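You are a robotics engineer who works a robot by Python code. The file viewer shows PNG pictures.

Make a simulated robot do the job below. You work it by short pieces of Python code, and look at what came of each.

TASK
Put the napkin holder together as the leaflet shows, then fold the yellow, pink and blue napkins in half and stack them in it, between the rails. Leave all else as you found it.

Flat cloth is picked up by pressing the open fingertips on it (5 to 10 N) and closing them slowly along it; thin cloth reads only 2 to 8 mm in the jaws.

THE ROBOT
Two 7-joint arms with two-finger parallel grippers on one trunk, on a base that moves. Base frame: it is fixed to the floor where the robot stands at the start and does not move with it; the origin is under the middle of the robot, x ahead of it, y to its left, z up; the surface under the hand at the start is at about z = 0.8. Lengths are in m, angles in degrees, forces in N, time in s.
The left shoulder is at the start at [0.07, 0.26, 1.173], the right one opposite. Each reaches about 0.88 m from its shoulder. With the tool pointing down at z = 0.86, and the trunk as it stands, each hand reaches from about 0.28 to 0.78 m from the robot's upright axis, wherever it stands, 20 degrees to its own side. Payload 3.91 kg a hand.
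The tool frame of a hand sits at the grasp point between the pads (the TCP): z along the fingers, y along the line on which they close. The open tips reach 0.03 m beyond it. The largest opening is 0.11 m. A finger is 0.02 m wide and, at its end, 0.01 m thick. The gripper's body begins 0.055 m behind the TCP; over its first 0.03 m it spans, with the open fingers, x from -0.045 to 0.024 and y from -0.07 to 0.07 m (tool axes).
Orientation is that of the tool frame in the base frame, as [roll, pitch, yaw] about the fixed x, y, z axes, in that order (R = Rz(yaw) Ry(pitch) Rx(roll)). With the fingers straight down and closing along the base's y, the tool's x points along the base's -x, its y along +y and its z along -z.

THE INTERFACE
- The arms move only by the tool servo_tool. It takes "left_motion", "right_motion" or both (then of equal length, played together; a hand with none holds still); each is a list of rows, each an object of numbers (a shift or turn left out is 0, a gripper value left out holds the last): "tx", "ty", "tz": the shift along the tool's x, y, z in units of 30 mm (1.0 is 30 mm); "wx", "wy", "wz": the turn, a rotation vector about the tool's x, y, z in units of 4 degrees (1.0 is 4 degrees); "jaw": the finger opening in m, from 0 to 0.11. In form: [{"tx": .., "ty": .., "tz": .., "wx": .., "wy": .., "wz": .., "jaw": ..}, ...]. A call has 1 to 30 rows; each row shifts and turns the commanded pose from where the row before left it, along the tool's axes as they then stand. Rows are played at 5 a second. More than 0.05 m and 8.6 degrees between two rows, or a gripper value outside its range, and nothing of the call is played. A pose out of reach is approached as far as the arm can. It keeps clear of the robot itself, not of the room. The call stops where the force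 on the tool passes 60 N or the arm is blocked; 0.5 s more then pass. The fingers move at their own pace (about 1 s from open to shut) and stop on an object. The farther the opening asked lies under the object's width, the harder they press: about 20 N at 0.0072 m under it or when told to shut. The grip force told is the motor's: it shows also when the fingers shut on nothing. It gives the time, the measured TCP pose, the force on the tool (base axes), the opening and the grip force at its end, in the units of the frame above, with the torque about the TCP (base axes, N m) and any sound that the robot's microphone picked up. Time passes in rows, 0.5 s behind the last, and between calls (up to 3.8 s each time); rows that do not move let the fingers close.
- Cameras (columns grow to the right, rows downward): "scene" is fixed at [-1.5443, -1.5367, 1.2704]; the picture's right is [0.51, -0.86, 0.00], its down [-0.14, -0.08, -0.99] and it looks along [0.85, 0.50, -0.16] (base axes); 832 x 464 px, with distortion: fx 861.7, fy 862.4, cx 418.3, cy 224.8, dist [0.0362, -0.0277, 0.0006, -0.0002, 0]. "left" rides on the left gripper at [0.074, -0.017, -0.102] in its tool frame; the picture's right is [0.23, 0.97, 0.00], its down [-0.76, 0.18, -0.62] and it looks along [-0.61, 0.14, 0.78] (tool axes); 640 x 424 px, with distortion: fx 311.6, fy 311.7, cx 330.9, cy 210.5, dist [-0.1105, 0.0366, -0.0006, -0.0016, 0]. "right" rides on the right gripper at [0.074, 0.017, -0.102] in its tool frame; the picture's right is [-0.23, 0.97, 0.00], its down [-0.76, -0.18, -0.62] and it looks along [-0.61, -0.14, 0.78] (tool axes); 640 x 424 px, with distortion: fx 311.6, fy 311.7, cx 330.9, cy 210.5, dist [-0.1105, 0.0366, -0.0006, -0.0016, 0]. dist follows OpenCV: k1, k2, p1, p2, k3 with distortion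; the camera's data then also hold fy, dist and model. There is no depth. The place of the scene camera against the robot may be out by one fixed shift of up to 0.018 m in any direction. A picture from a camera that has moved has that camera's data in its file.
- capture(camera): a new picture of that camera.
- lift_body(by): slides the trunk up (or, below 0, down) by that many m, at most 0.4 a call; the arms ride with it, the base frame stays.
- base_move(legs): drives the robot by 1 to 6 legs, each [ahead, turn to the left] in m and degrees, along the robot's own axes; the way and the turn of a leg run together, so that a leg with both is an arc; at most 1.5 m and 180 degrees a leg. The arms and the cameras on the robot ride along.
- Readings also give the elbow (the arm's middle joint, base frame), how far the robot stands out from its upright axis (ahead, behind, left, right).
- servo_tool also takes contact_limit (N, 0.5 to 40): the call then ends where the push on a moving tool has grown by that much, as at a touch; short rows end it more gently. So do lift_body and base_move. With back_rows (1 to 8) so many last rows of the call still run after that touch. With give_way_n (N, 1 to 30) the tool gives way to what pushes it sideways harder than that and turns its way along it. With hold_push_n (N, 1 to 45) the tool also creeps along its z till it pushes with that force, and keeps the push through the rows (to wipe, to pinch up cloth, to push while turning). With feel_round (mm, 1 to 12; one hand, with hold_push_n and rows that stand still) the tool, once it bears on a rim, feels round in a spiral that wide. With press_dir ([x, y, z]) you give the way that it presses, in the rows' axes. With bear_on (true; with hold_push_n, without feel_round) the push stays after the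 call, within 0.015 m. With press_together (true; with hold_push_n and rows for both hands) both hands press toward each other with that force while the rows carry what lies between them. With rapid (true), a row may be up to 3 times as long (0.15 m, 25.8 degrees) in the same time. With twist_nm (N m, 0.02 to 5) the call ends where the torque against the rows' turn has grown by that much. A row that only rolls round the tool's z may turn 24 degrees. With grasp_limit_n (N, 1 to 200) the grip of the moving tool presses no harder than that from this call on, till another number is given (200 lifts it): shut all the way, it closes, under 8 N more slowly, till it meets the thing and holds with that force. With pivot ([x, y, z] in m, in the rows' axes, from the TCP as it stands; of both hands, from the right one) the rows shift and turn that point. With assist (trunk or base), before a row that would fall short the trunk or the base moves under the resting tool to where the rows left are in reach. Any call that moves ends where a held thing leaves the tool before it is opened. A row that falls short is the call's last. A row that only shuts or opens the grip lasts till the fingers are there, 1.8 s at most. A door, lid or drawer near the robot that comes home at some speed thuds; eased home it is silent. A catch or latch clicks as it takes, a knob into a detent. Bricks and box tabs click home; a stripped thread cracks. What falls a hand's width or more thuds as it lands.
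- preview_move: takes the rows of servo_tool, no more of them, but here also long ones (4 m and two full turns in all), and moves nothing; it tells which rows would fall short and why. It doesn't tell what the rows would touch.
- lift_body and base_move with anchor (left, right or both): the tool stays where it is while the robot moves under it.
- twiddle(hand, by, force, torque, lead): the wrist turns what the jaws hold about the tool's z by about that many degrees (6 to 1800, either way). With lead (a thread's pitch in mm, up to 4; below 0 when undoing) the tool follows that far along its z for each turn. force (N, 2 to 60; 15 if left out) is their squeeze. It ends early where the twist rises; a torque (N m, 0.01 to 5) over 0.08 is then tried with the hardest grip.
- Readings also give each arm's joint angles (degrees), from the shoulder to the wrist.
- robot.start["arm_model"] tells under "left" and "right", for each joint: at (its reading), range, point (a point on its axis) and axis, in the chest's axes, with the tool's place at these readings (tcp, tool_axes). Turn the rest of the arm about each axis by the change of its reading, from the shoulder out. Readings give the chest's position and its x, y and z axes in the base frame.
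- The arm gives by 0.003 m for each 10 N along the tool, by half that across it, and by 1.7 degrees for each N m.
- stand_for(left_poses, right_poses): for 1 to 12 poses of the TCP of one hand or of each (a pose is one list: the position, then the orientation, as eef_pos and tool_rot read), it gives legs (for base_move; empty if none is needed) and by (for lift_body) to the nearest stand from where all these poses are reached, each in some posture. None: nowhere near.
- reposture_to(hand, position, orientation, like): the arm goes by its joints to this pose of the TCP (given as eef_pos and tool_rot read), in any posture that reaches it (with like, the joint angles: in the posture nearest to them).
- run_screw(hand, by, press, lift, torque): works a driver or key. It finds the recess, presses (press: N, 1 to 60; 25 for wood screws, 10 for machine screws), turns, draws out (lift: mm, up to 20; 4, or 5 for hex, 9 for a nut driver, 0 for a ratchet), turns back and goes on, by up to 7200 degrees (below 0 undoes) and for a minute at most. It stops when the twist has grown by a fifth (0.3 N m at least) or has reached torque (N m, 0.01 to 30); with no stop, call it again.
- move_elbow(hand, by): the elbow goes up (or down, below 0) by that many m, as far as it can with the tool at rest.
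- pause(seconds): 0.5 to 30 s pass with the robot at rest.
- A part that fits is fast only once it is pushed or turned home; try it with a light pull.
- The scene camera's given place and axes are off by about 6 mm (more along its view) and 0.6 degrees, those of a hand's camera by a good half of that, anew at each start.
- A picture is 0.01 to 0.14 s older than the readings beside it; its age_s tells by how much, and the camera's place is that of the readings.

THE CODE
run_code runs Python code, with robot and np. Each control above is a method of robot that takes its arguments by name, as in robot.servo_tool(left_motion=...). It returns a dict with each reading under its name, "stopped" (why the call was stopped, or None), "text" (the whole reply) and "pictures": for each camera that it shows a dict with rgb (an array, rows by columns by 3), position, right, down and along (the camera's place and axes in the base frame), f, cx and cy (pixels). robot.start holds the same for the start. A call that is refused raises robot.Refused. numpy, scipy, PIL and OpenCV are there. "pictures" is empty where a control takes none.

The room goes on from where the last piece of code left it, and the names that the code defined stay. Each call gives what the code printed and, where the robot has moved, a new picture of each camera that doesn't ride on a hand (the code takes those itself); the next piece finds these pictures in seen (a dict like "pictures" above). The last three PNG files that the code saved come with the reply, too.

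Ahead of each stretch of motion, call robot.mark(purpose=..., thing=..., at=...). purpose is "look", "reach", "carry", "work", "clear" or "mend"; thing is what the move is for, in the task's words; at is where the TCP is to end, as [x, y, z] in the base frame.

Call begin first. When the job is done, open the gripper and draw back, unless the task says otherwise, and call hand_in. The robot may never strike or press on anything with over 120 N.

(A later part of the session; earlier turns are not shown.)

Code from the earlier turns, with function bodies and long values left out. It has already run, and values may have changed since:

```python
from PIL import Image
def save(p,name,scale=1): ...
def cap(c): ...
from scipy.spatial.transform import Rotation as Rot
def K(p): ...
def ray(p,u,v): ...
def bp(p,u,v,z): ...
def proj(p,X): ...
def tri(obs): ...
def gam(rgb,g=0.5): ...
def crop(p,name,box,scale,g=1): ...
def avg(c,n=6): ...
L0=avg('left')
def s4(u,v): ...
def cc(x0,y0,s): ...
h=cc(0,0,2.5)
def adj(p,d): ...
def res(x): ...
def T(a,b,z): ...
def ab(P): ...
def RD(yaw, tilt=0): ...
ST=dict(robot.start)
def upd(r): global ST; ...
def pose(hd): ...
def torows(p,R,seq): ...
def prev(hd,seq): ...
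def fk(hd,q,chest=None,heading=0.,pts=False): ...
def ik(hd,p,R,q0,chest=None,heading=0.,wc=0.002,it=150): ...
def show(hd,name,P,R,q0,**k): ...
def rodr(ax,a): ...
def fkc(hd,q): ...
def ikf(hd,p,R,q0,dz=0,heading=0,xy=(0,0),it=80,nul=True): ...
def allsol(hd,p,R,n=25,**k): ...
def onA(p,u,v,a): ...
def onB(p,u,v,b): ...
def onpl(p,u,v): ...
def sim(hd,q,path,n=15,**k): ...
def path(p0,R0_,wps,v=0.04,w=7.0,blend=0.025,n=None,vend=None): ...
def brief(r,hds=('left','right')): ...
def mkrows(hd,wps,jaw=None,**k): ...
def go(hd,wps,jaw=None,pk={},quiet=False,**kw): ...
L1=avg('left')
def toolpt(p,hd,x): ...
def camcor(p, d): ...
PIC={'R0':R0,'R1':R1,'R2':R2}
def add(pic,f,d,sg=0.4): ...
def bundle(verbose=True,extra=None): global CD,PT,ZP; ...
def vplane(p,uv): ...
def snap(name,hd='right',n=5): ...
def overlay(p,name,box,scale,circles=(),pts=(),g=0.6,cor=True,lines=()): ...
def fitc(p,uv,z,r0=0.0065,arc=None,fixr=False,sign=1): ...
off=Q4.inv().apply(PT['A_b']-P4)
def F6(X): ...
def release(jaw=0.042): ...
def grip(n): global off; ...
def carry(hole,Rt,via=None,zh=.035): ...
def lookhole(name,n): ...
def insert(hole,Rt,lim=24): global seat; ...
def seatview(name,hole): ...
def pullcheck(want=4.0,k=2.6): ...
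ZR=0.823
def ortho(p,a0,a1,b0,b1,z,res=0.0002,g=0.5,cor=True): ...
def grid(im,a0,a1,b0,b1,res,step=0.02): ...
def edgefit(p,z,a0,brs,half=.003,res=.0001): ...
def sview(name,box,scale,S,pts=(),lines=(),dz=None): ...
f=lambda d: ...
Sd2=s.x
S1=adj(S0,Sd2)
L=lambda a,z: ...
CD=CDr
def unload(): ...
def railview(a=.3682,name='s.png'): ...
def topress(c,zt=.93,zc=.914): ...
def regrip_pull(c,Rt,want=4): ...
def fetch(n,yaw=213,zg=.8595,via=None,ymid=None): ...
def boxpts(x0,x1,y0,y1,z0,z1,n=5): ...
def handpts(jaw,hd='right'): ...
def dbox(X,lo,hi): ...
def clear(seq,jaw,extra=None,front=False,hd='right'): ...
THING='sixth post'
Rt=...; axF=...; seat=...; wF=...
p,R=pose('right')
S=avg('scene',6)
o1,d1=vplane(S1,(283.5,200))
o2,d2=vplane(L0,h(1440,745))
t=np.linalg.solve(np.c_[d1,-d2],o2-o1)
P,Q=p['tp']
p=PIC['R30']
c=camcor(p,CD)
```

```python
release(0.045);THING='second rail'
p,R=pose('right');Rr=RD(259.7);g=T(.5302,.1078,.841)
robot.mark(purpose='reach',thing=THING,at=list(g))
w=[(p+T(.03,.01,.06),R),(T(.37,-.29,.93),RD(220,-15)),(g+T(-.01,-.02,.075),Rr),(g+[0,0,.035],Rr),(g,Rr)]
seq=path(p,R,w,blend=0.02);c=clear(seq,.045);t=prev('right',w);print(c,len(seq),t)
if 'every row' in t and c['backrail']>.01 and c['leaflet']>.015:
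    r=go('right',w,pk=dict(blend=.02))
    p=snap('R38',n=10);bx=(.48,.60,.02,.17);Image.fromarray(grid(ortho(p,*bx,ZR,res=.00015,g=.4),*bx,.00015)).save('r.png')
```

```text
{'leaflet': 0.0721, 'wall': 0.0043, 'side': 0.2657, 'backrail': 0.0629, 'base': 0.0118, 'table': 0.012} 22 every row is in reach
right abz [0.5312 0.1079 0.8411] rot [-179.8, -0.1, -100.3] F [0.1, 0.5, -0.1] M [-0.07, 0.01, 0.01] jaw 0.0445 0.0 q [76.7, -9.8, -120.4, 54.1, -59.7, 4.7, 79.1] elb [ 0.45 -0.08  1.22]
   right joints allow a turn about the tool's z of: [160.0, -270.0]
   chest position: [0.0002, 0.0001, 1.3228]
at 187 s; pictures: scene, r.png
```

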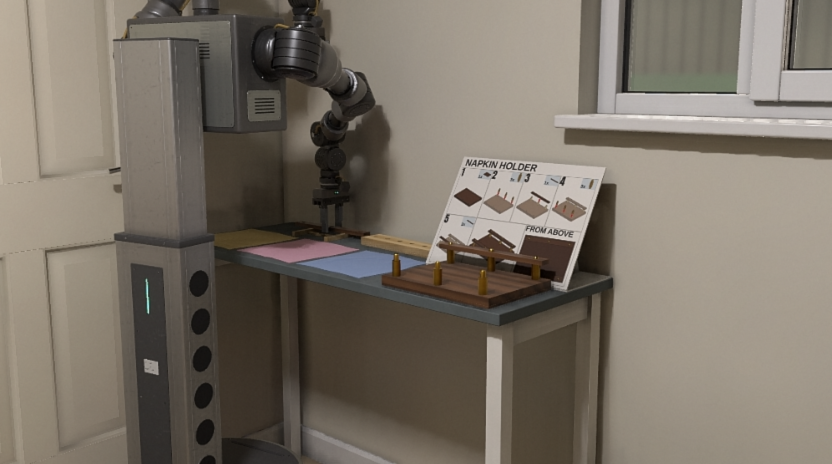

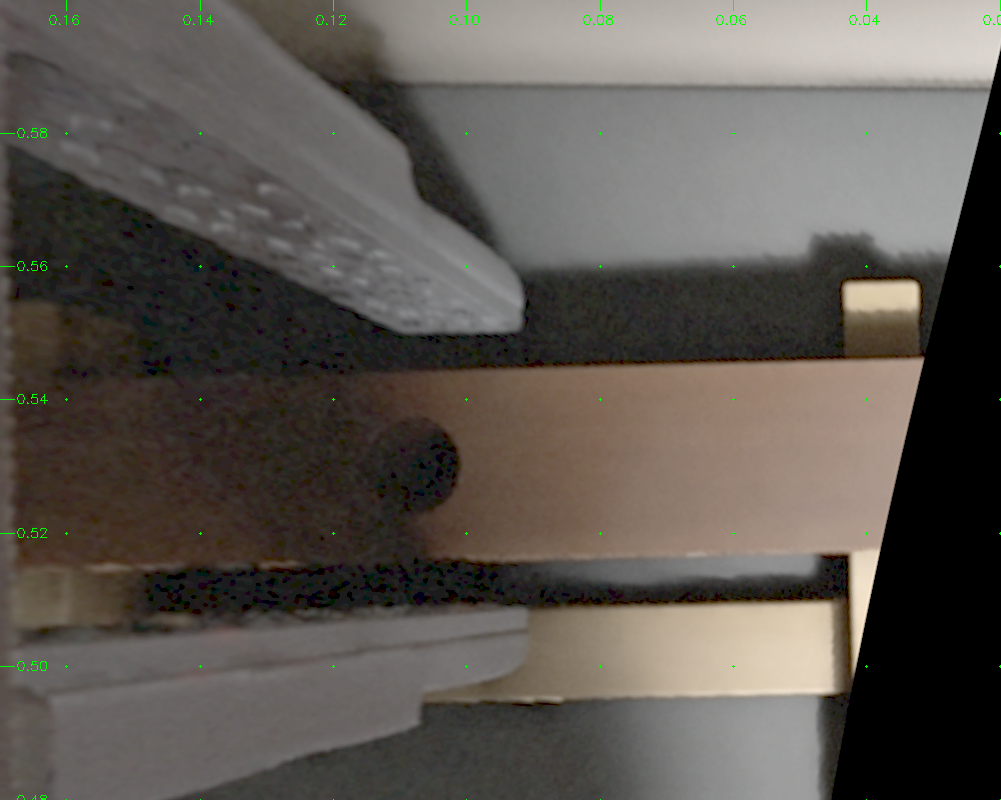

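```python
r=upd(robot.servo_tool(right_motion=[{'jaw':0.0}]));brief(r,('right',))
p=snap('R39',n=10)
P,rad,px=fitc(p,proj(camcor(p,CD),T(.5308,.1078,.823))[0],ZR,r0=.0068,fixr=True);print(ab(P).round(4))
Pq,Q=pose('right');offr=Q.inv().apply(P-Pq);print('hole in tool',offr.round(4));offr[1]=np.clip(offr[1],-.0004,.0004)
Rt=Rot.from_euler('xyz',[180,ST['right_tool_rot'][1],257.9],degrees=True)
f0=T(.1802,-.6205,0);rseat=f0+[0,0,.8708]-Rt.apply(offr);print('seat',ab(rseat).round(4))
robot.mark(purpose='carry',thing=THING,at=list(rseat))
w=[(Pq+[0,0,.085],Q),(T(.41,-.15,.935),Q),(T(.345,-.45,.935),Rt),(rseat*[1,1,0]+[0,0,.94],Rt),(rseat+[0,0,.025],Rt)]
railpts=boxpts(-.15,.15,-.014,.014,.018,.029,7)
seq=path(Pq,Q,w,blend=.03,v=.037);c=clear(seq,.028,railpts);t=prev('right',w+[(rseat,Rt)]);print(c,len(seq),t)
if 'every row' in t and c['backrail']>.015 and c['leaflet']>.015 and abs(offr[0])<.003:
    r=go('right',w,pk=dict(blend=0.03,v=0.037))
    p=snap('R40',n=10);Pq,Q=pose('right');zt=(Pq+Q.apply(offr))[2]
    bx=(.13,.23,-.71,-.55);Image.fromarray(grid(ortho(p,*bx,zt,res=.00015,g=.5),*bx,.00015)).save('r.png')
    print(edgefit(p,zt,ab(Pq)[0]+.0142,[(-.61,-.565),(-.69,-.645)]))
    def frontview(name='s.png'):
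        S=avg('scene',8);L2=lambda a,z:(T(a+.0014,-.4705,z),T(a-.0014,-.7705,z))
        sview(name,(375,240,510,305),12,S,lines=[L2(.1662,.8603),L2(.1662,.8708),L2(.1942,.8708)],pts=[PT[n+'_h']+[0,0,.051] for n in('fl','fm','fr')])
    frontview()
```

```text
right abz [0.5309 0.1072 0.8409] rot [-179.9, -0.2, -100.3] F [0.4, 0.5, 0.6] M [-0.06, 0.04, 0.0] jaw 0.0275 20.1 q [76.7, -9.7, -120.3, 54.3, -59.7, 4.6, 79.2] elb [ 0.45 -0.08  1.22]
   right joints allow a turn about the tool's z of: [160.0, -270.0]
   chest position: [0.0002, 0.0001, 1.3228]
[0.5311 0.1071 0.823 ]
hole in tool [ 0.     -0.0002  0.0179]
seat [ 0.1801 -0.6204  0.8887]
{'leaflet': 0.0491, 'wall': 0.0037, 'side': 0.1626, 'backrail': 0.0286, 'base': 0.0587, 'table': 0.0209} 28 every row is in reach
right abz [ 0.1789 -0.62    0.9128] rot [-179.9, -0.1, -102.1] F [0.4, 0.5, -0.3] M [-0.07, 0.05, 0.0] jaw 0.0275 19.9 q [86.7, 125.6, -123.3, 109.7, -55.0, -9.7, -7.4] elb [-0.01 -0.6   1.32]
   right joints allow a turn about the tool's z of: [180.0, -170.0]
   chest position: [0.0001, -0.0005, 1.321]
(array([0.01204962, 0.20055077]), np.float64(3.8572921196204546e-05))
at 194 s; pictures: scene, r.png, s.png
```

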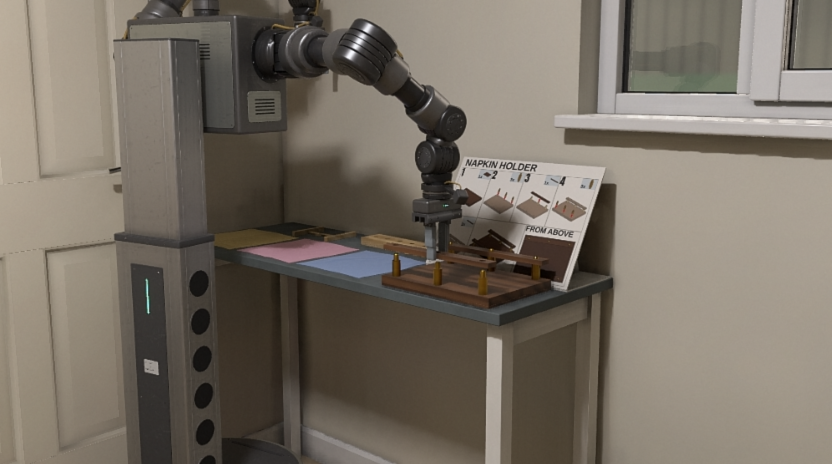

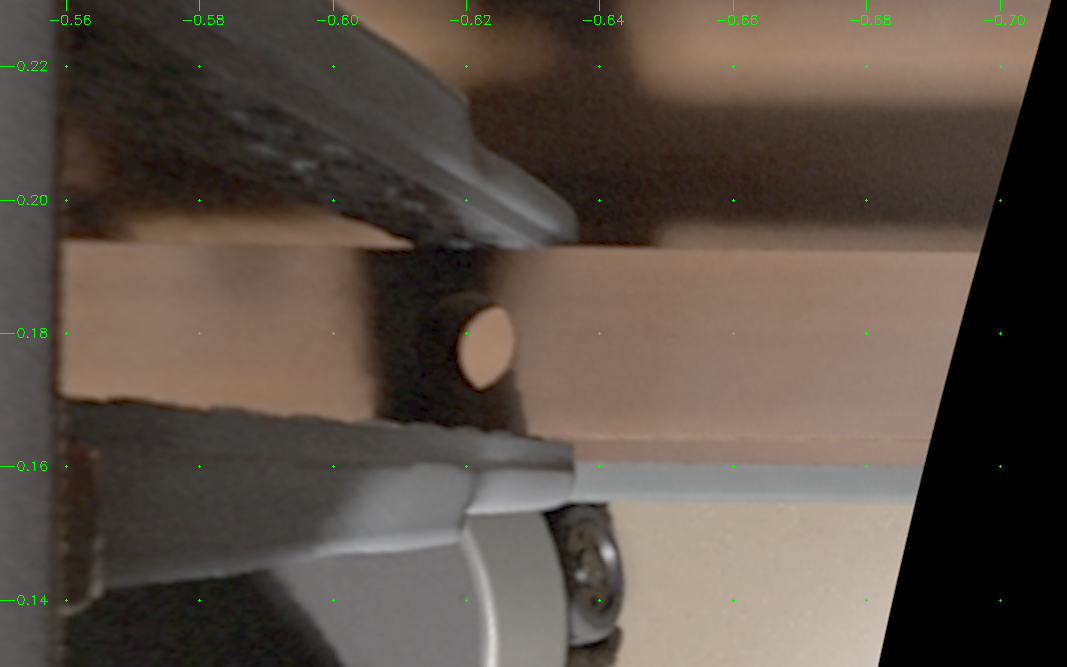

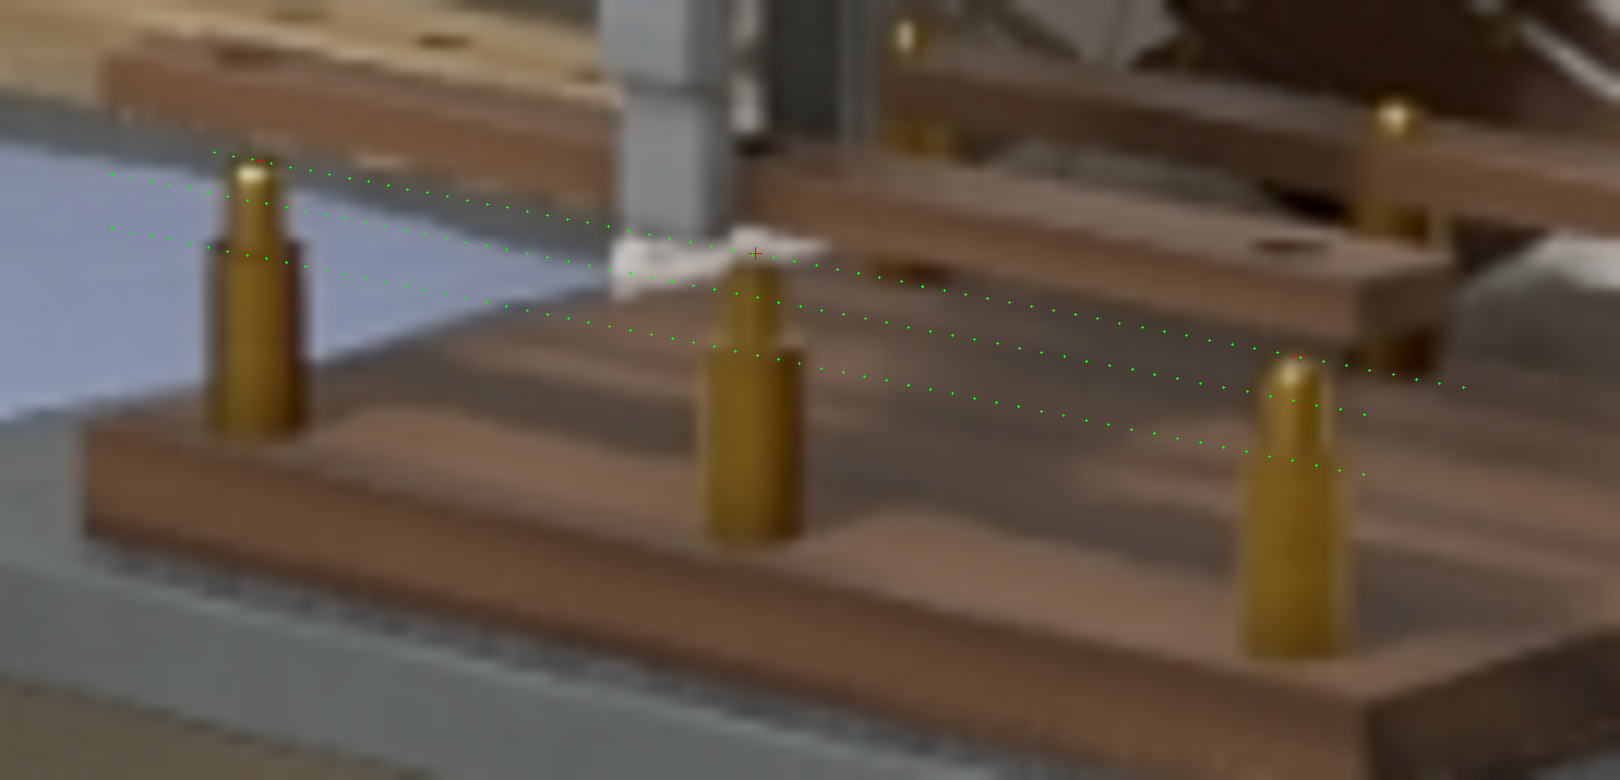

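```python
Rt=Rot.from_euler('xyz',[180,-0.1,257.95],degrees=True)
robot.mark(purpose='work',thing=THING,at=list(rseat))
r=go('right',[(rseat+[0,0,.018],Rt),(rseat,Rt)],pk=dict(v=0.004,blend=0.003),contact_limit=7)
dz=pose('right')[0][2]-rseat[2];print('above seat',dz);frontview('s1.png')
if dz<.0125:
    p,R=pose('right')
    r=go('right',[(p*[1,1,0]+[0,0,rseat[2]-.007],R)],pk=dict(v=0.004),contact_limit=30)
    print('above seat',pose('right')[0][2]-rseat[2]);frontview()
```

```text
STOPPED stopped in row 9 (right hand): the force on the tool changed by as much as was asked; the commanded pose now lies on the row's line, as far along as the tool got
right abz [ 0.1806 -0.6207  0.8944] rot [-179.9, 0.2, -102.1] F [0.2, -0.5, -1.9] M [0.1, -0.02, 0.03] jaw 0.0275 20.1 q [89.8, 124.7, -127.6, 107.3, -53.4, -10.2, -8.7] elb [-0.01 -0.6   1.3 ]
   right joints allow a turn about the tool's z of: [180.0, -170.0]
   chest position: [0.0002, -0.0007, 1.3207]
   stopped in row 9 (right hand): the force on the tool changed by as much as was asked; the commanded pose now lies on the row's line, as far along as the tool got
above seat 0.005699710911133082
right abz [ 0.1804 -0.6207  0.8884] rot [-179.8, -0.5, -102.2] F [-0.5, -3.3, 17.0] M [-0.13, 0.07, 0.03] jaw 0.0279 19.5 q [90.7, 124.1, -129.5, 106.5, -52.1, -11.1, -9.0] elb [-0.  -0.6  1.3]
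   right joints allow a turn about the tool's z of: [190.0, -170.0]
   chest position: [-0.0003, 0.0014, 1.321]
above seat -0.00030028908886692296
at 198 s; pictures: scene, s1.png, s.png
```

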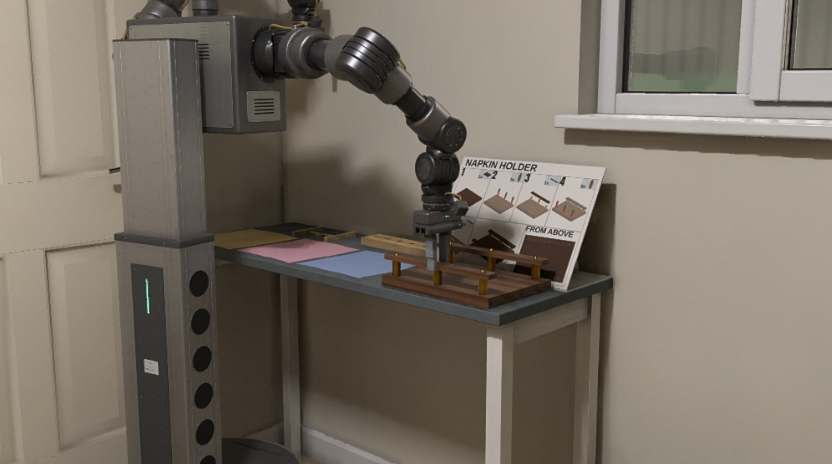

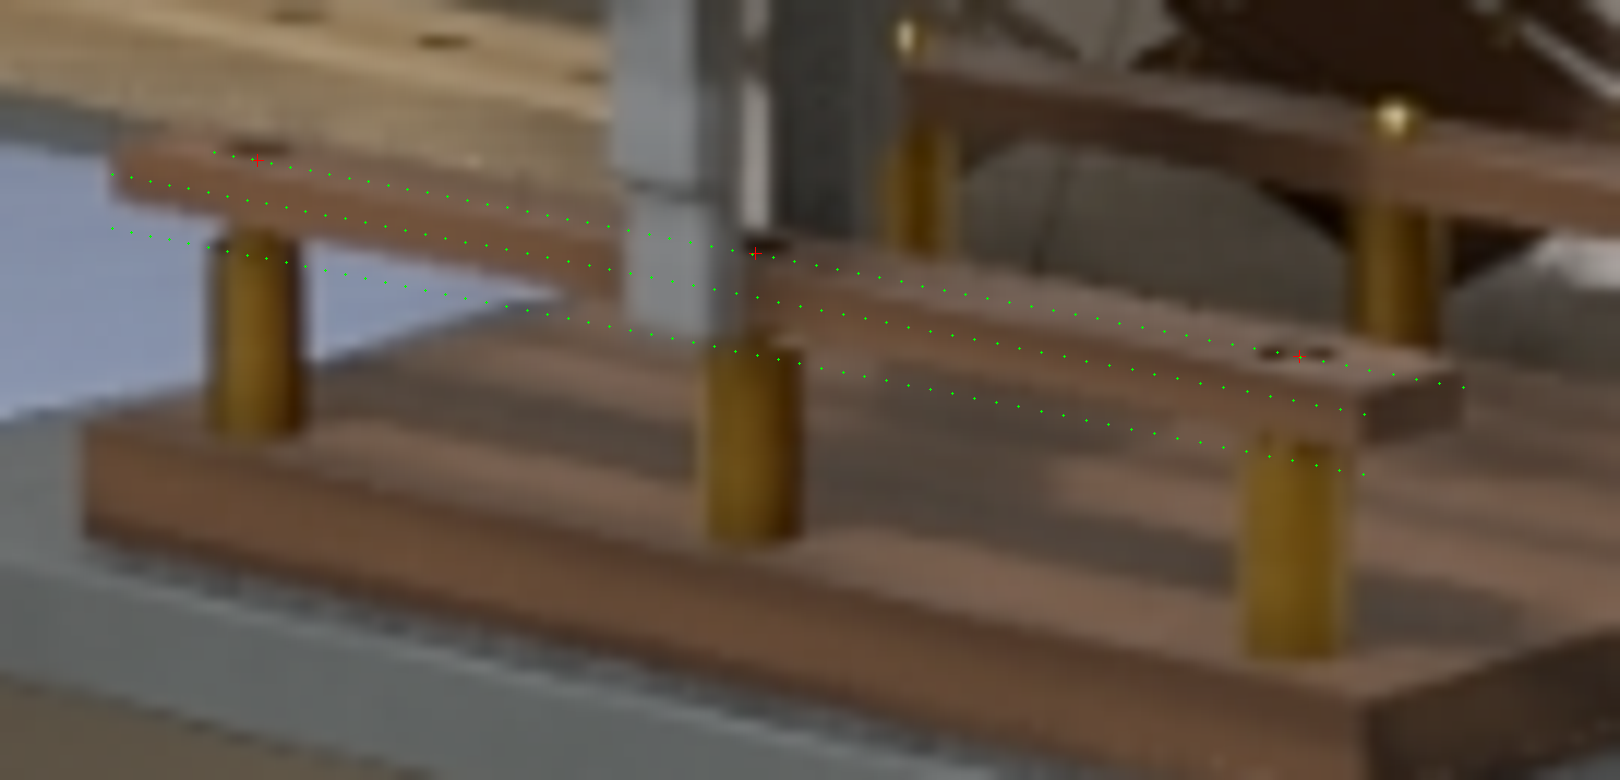

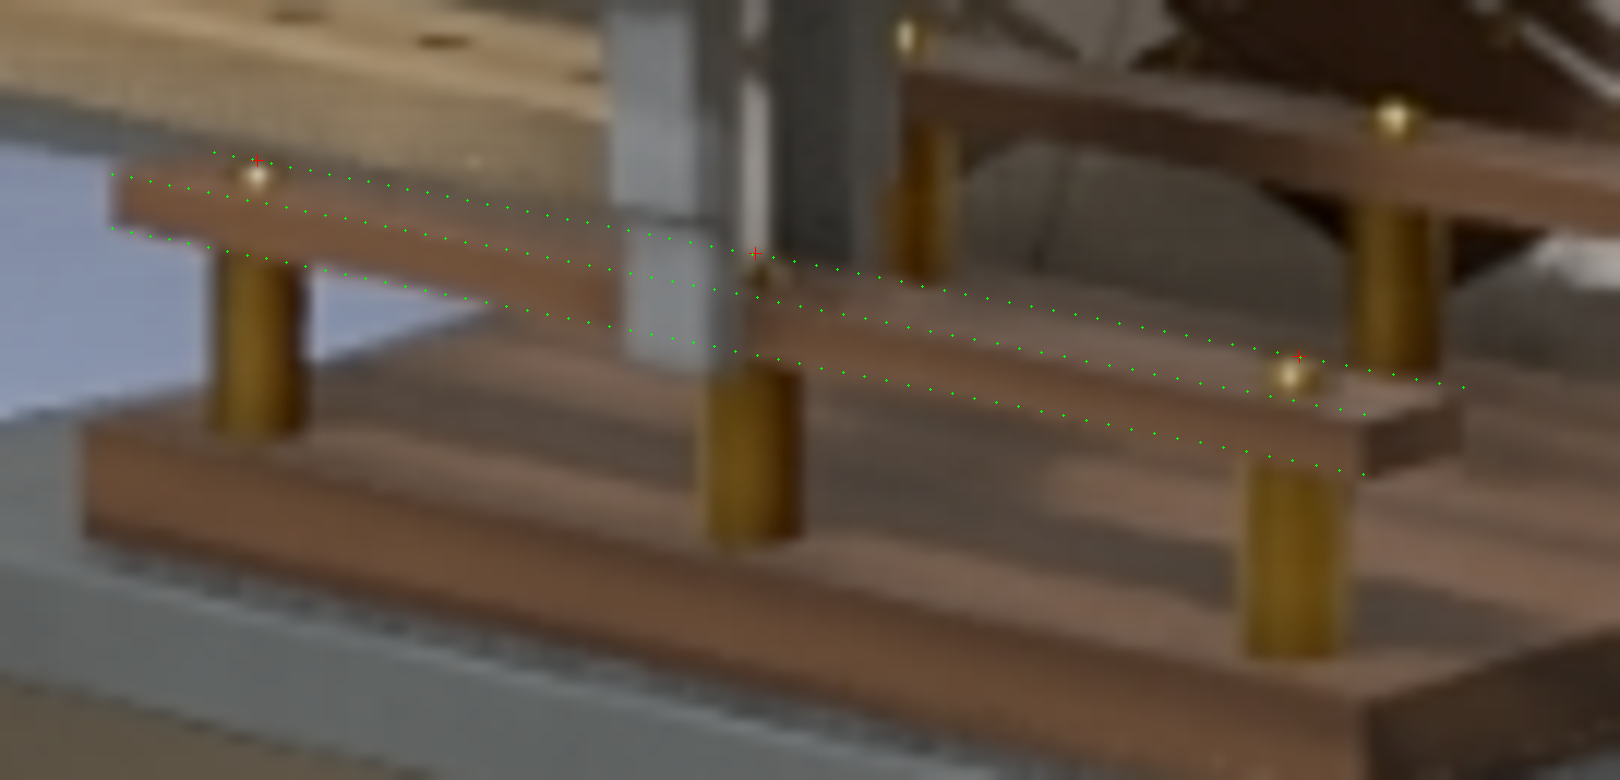

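```python
Rt=RD(258.0);f0=T(.1803,-.6207,0)
robot.mark(purpose='work',thing=THING,at=list(f0+[0,0,.902]))
d=max(unload(),0)
r=upd(robot.servo_tool(right_motion=[{'tz':-d/.03},{'jaw':0.038}]))
r=go('right',[(f0+[0,0,.909],Rt)],pk=dict(v=0.015))
r=upd(robot.servo_tool(right_motion=[{'jaw':0.016}]))
r=upd(robot.servo_tool(right_motion=[{}]*12,hold_push_n=44));brief(r,('right',))
frontview('s1.png')
print(regrip_pull(f0,Rt));frontview()
```

```text
right abz [ 0.1796 -0.6215  0.9086] rot [-179.8, 0.2, -102.1] F [0.3, 0.4, 0.0] M [-0.05, 0.03, -0.01] jaw 0.0377 0.1 q [87.3, 125.3, -124.2, 108.7, -54.4, -9.3, -8.0] elb [-0.01 -0.6   1.31]
   right joints allow a turn about the tool's z of: [180.0, -170.0]
   chest position: [0.0, -0.0003, 1.3208]
right abz [ 0.18   -0.6212  0.902 ] rot [-179.8, -0.1, -102.2] F [-3.1, -5.4, 41.7] M [0.06, 0.12, -0.07] jaw 0.0156 0.5 q [88.1, 124.2, -126.5, 107.0, -52.8, -9.3, -8.5] elb [-0.   -0.6   1.31]
   right joints allow a turn about the tool's z of: [190.0, -170.0]
   chest position: [-0.0009, 0.0051, 1.3209]
right abz [ 0.1802 -0.6203  0.8878] rot [-179.7, -0.1, -101.7] F [0.3, 0.6, 0.1] M [-0.07, 0.04, 0.0] jaw 0.0377 0.0 q [89.0, 123.6, -129.6, 106.9, -50.4, -10.4, -9.0] elb [-0.  -0.6  1.3]
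   right joints allow a turn about the tool's z of: [190.0, -170.0]
   chest position: [0.0002, -0.0004, 1.3208]
right abz [ 0.1799 -0.6199  0.8878] rot [-179.7, -0.1, -101.7] F [0.1, 1.2, 0.5] M [-0.11, -0.01, -0.02] jaw 0.0275 19.9 q [89.0, 123.7, -129.6, 107.0, -50.3, -10.4, -9.0] elb [-0.  -0.6  1.3]
   right joints allow a turn about the tool's z of: [190.0, -170.0]
   chest position: [0.0001, -0.0003, 1.3208]
right abz [ 0.1801 -0.6197  0.8883] rot [-179.7, -0.2, -101.7] F [0.4, 2.3, -2.1] M [-0.13, 0.04, -0.01] jaw 0.0275 19.9 q [88.9, 123.6, -129.5, 107.1, -50.4, -10.5, -8.9] elb [-0.  -0.6  1.3]
   right joints allow a turn about the tool's z of: [190.0, -170.0]
   chest position: [0.0002, -0.0003, 1.3208]
rise 0.0005
True
at 208 s; pictures: scene, s1.png, s.png
```

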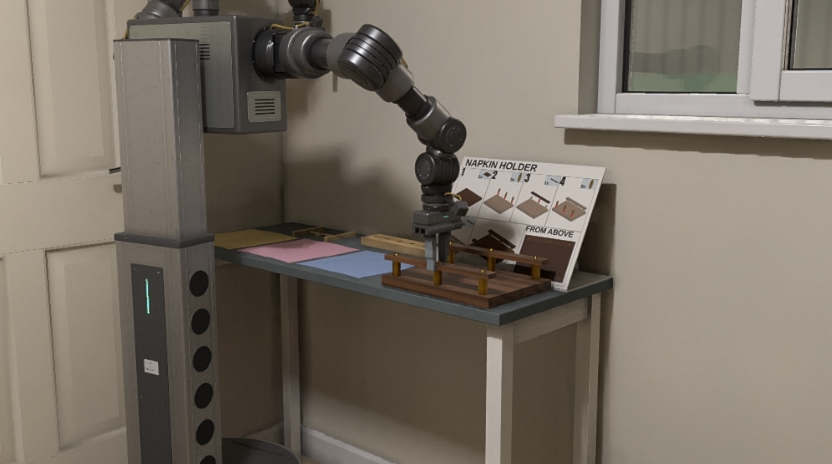

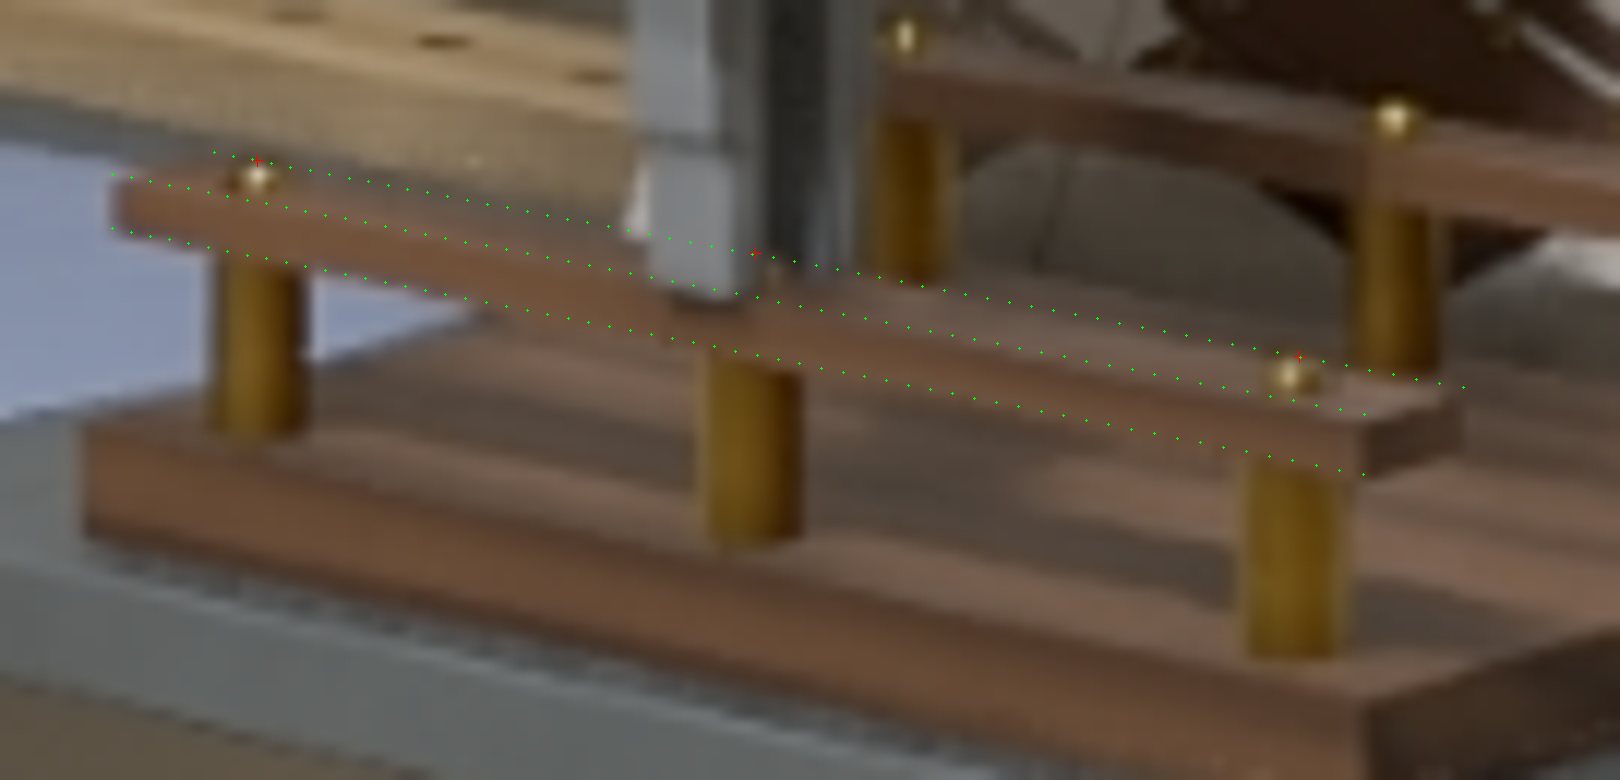

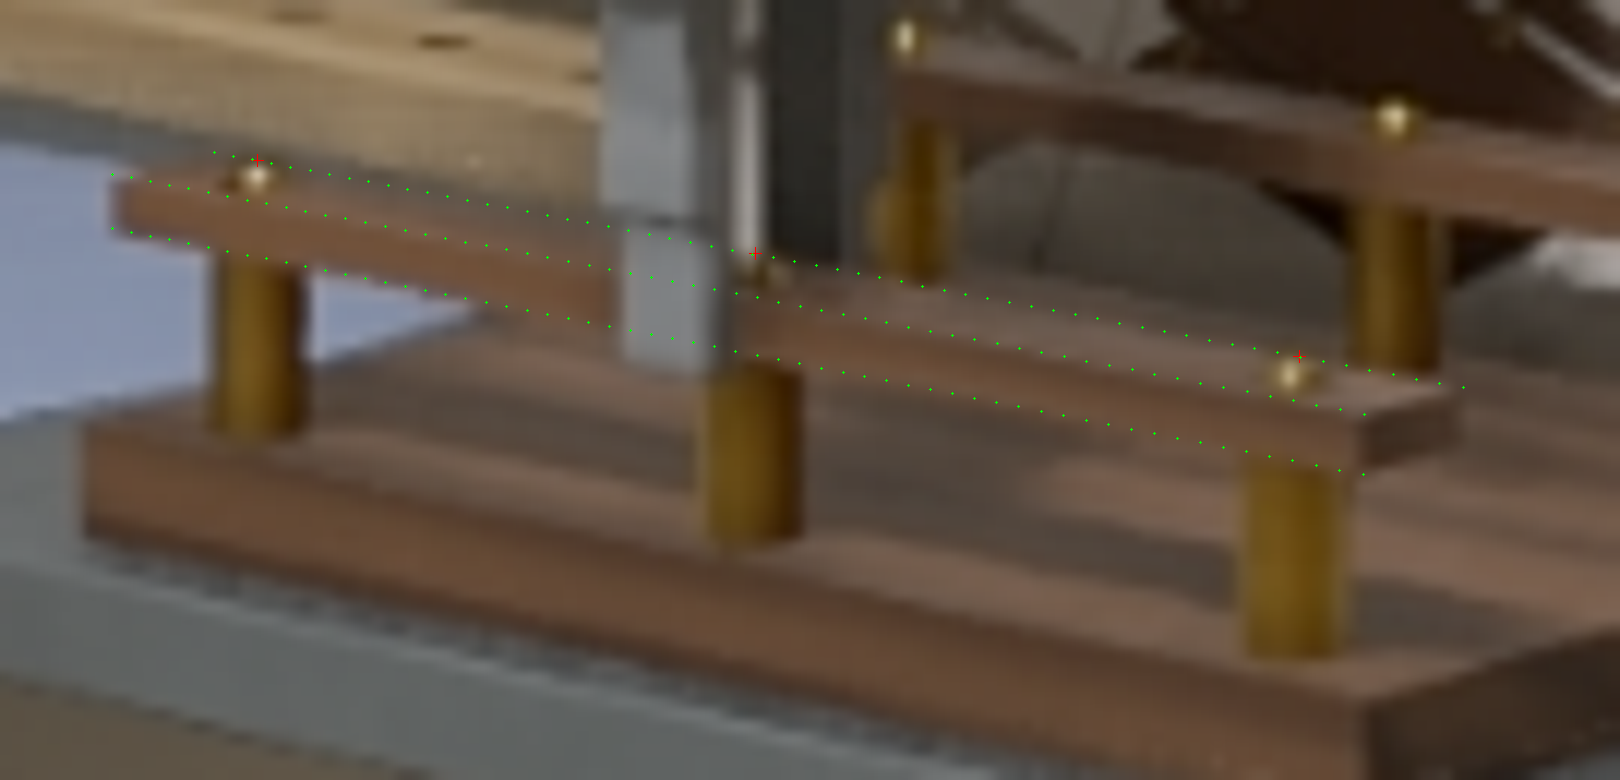

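```python
r=upd(robot.servo_tool(right_motion=[{'tz':0.06}]*3+[{}]));brief(r,('right',))
robot.mark(purpose='clear',thing=THING,at=list(pose('right')[0]))
d=max(unload(),0)
r=upd(robot.servo_tool(right_motion=[{'tz':-d/.03},{'jaw':0.045}]));brief(r,('right',))
frontview()
L2_=avg('left',10);L2_['tp']=pose('left')
bx=(.10,.62,-.1,.46);Image.fromarray(grid(ortho(L2_,*bx,.798,res=.0005,g=.45,cor=False),*bx,.0005,.04)).save('l.png')
S=avg('scene',8);S=adj(S,Sd2);bx=(.10,.62,-.5,.42);Image.fromarray(grid(ortho(S,*bx,.798,res=.0006,g=.7,cor=False),*bx,.0006,.04)).save('s2.png')
```

```text
right abz [ 0.1802 -0.6199  0.8878] rot [-179.7, -0.2, -101.7] F [-1.0, -0.2, 11.7] M [-0.04, 0.04, -0.06] jaw 0.0275 20.2 q [89.0, 123.4, -129.9, 106.6, -50.1, -10.2, -9.0] elb [ 0.  -0.6  1.3]
   right joints allow a turn about the tool's z of: [190.0, -170.0]
   chest position: [-0.0002, 0.0015, 1.321]
right abz [ 0.1799 -0.6196  0.8885] rot [-179.7, -0.2, -101.7] F [0.3, 0.6, 0.2] M [-0.08, 0.03, 0.0] jaw 0.0445 0.1 q [88.7, 123.6, -129.5, 107.1, -50.2, -10.4, -8.8] elb [-0.   -0.6   1.31]
   right joints allow a turn about the tool's z of: [190.0, -170.0]
   chest position: [-0.0, 0.0001, 1.3208]
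at 210 s; pictures: scene, s.png, l.png, s2.png
```

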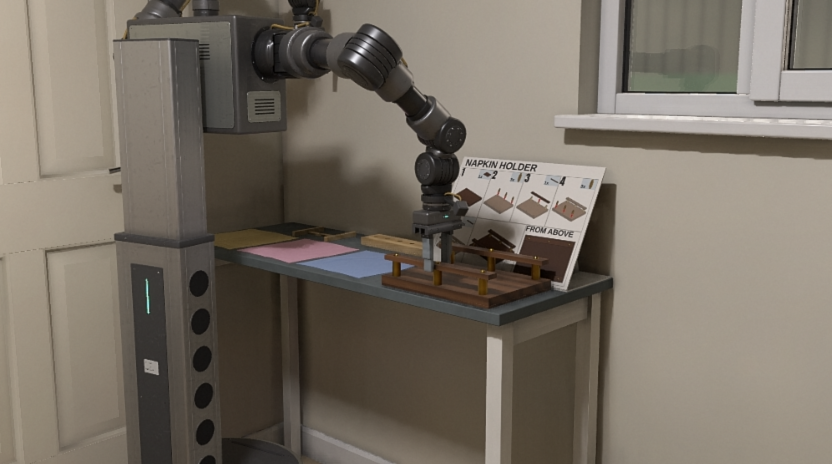

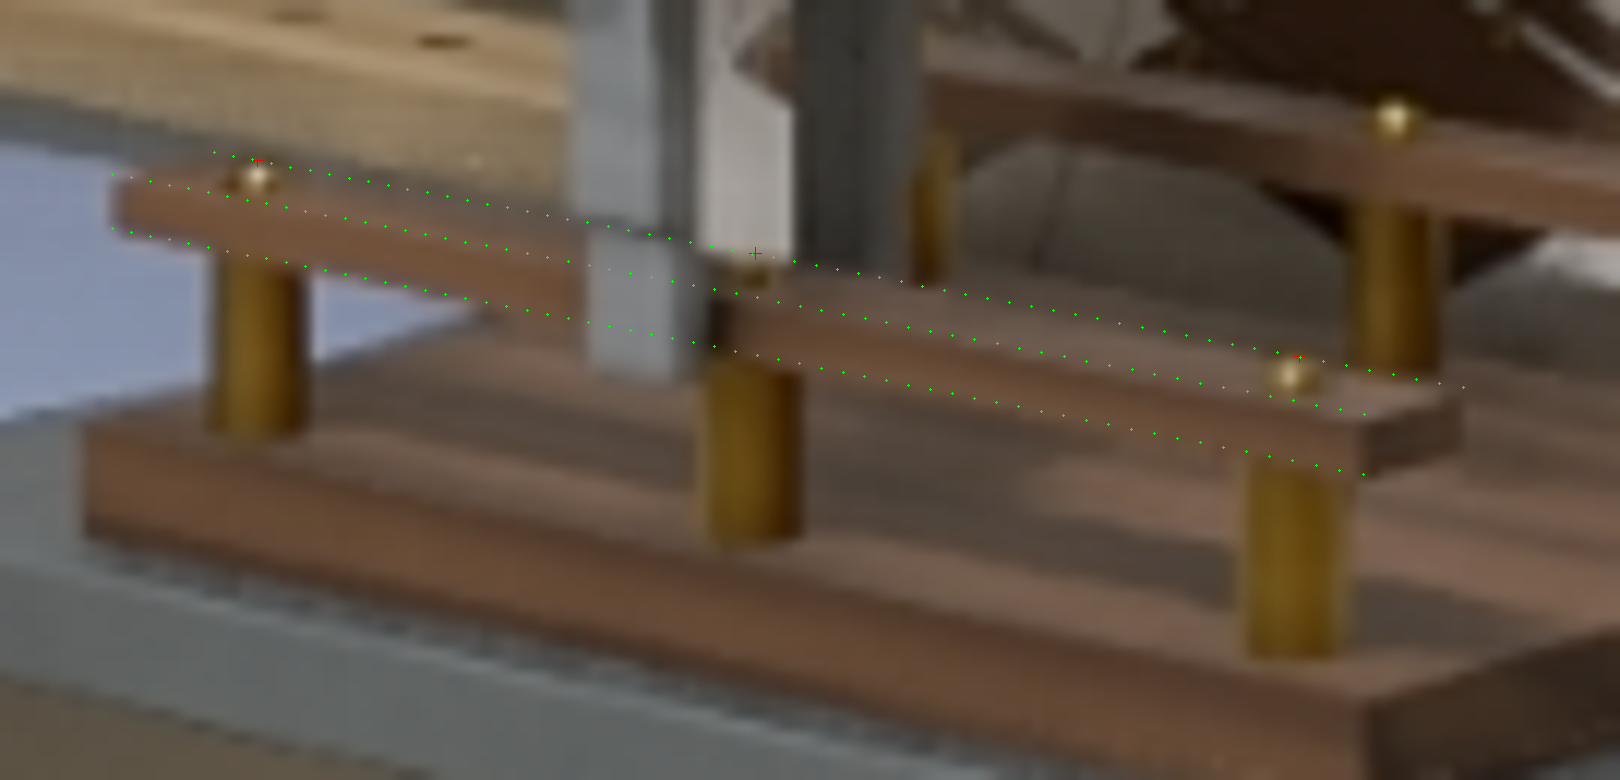

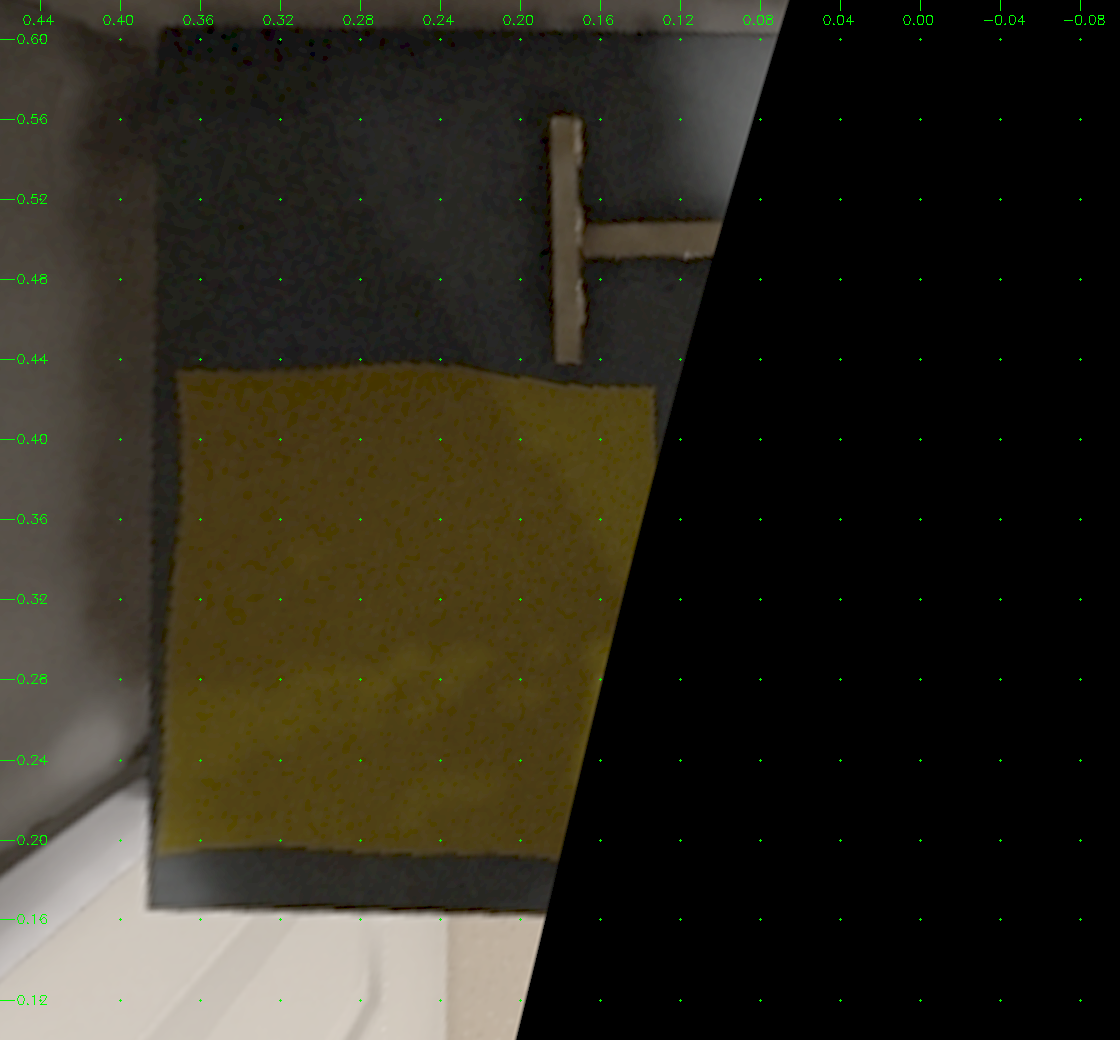

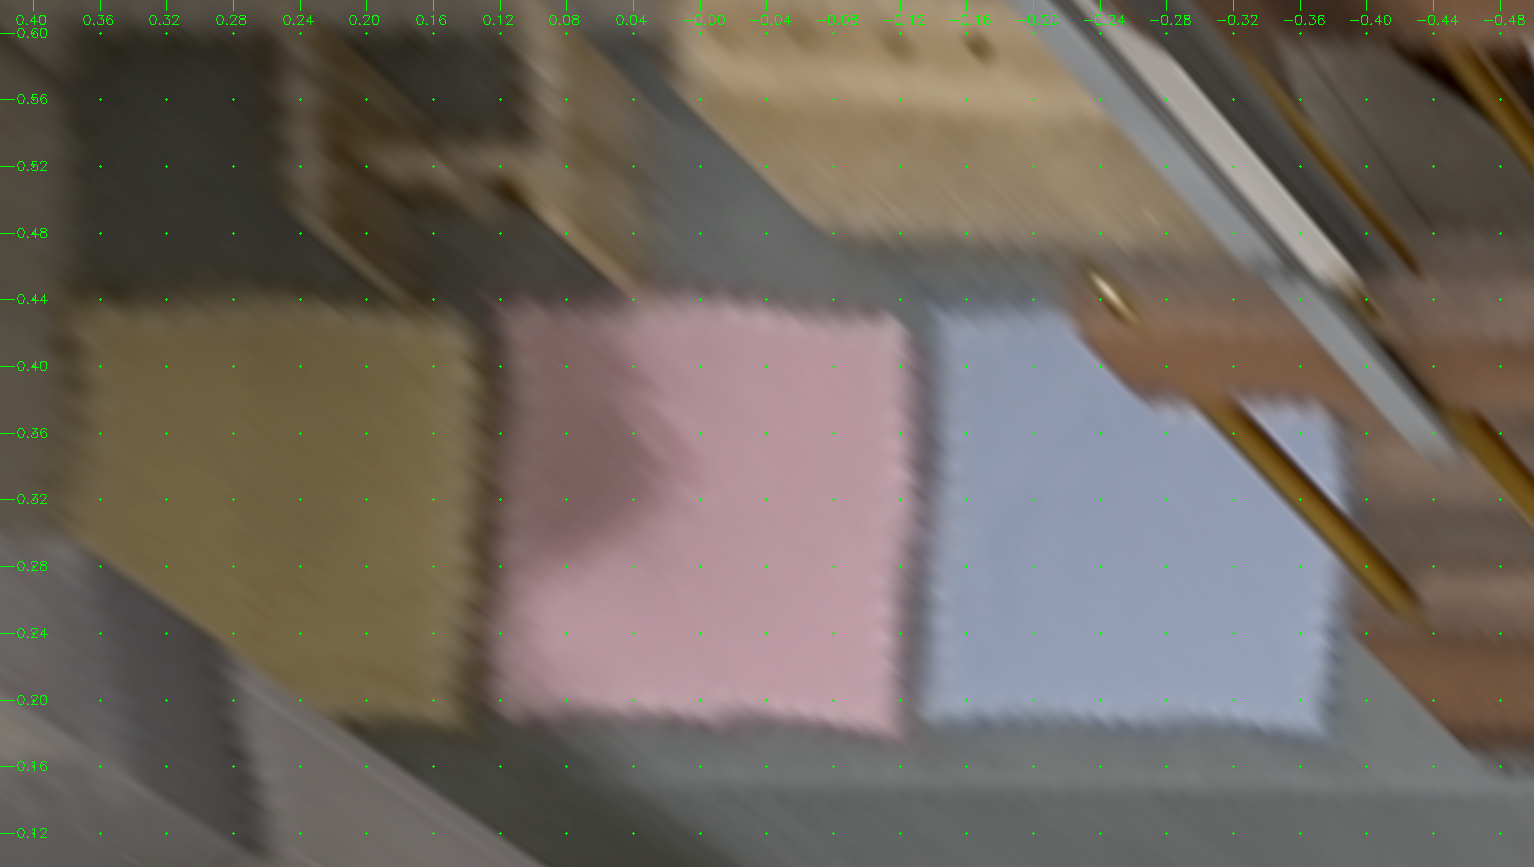

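```python
def xy_on(p,u,v,y): d=ray(p,u,v);return (p['position']+d*(y-p['position'][1])/d[1]).round(3)
for w_ in (.07,.08,.09,.1): print('col',w_,xy_on(S1,116,240,w_),xy_on(S1,180,245,-w_),xy_on(S1,214,237,-w_))
for w_ in (.1,.12,.14): print('chest',w_,xy_on(S1,240,197,-w_),xy_on(S1,288,190,-w_),xy_on(S1,237,83,-w_))
p=PIC['R40'];c=camcor(p,CD)
crop(p,'r.png',(200,0,640,330),3,.6)
crop(PIC['R37'],'r2.png',(0,0,640,330),2.5,.6)
print(ST['stands out'],ST['robot x, y, heading'])
import itertools
def stand(a0,b0,hrel): P=T(a0,b0,0);return dict(xy=(P[0],P[1]),heading=hrel-11.5)
seeds={'left':[[80,40,-115,100,-55,-12,-60],[110,10,-120,90,-55,20,-90]],'right':[[80,40,-115,100,-55,-12,80],[85,90,-120,90,-55,0,10]]}
for hd in ('left','right'):
    s=1 if hd=='left' else -1
    for n,P in dict(y=T(.311,.255+s*.1,.829),h=T(.245,-.622+s*.1,.87)).items():
        for q,mg,el in allsol(hd,P,RD(258.5),n=30,dz=.08,**stand(-.08,-.22,35 if n=='y' else -45)): print(hd,n,q.round(),round(mg),ab(el).round(2))
```

```text
col 0.07 [-0.2    0.07   0.892] [-0.138 -0.07   0.884] [-0.028 -0.07   0.885]
col 0.08 [-0.192  0.08   0.89 ] [-0.147 -0.08   0.886] [-0.038 -0.08   0.888]
col 0.09 [-0.183  0.09   0.887] [-0.157 -0.09   0.889] [-0.048 -0.09   0.89 ]
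col 0.1 [-0.175  0.1    0.885] [-0.167 -0.1    0.891] [-0.059 -0.1    0.893]
chest 0.1 [ 0.035 -0.1    0.978] [ 0.219 -0.1    0.975] [ 0.038 -0.1    1.252]
chest 0.12 [ 0.013 -0.12   0.981] [ 0.195 -0.12   0.979] [ 0.016 -0.12   1.252]
chest 0.14 [-0.009 -0.14   0.985] [ 0.17  -0.14   0.983] [-0.006 -0.14   1.252]
[0.56, 0.28, 0.33, 0.74] [0.0019, 0.0038, 0.0]
left y [ 48.  -3. -13.  46.  61. -98.   6.] 17 [0.09 0.18 1.02]
left y [  87.   11. -136.   52.  -50.   24. -164.] 8 [0.11 0.29 1.21]
left y [ 69.  11. -60.  26. -81. -31. 152.] 3 [0.09 0.28 1.13]
left y [ 84. -15. 123.  47.  59.  18. -74.] 8 [0.17 0.19 1.2 ]
left y [  41.   -1.   -1.   61.    2. -102.   55.] 13 [0.05 0.18 0.99]
left y [ 68. -14.  54.  26.  81. -35. -38.] 3 [0.15 0.18 1.13]
left h [  92.   -2. -119.   97.  -60.   -1.  -36.] 21 [ 0.39 -0.38  1.25]
right y [  82.  -22. -123.   46.  -63.   14.  109.] 1 [ 0.31 -0.06  1.19]
right y [  35.  -23.  -35.   60.   20. -102.  -34.] 0 [ 0.21 -0.13  0.99]
right h [  92.    8. -122.   73.  -60.   10.   23.] 24 [ 0.04 -0.74  1.25]
at 210 s; pictures: r.png, r2.png
```

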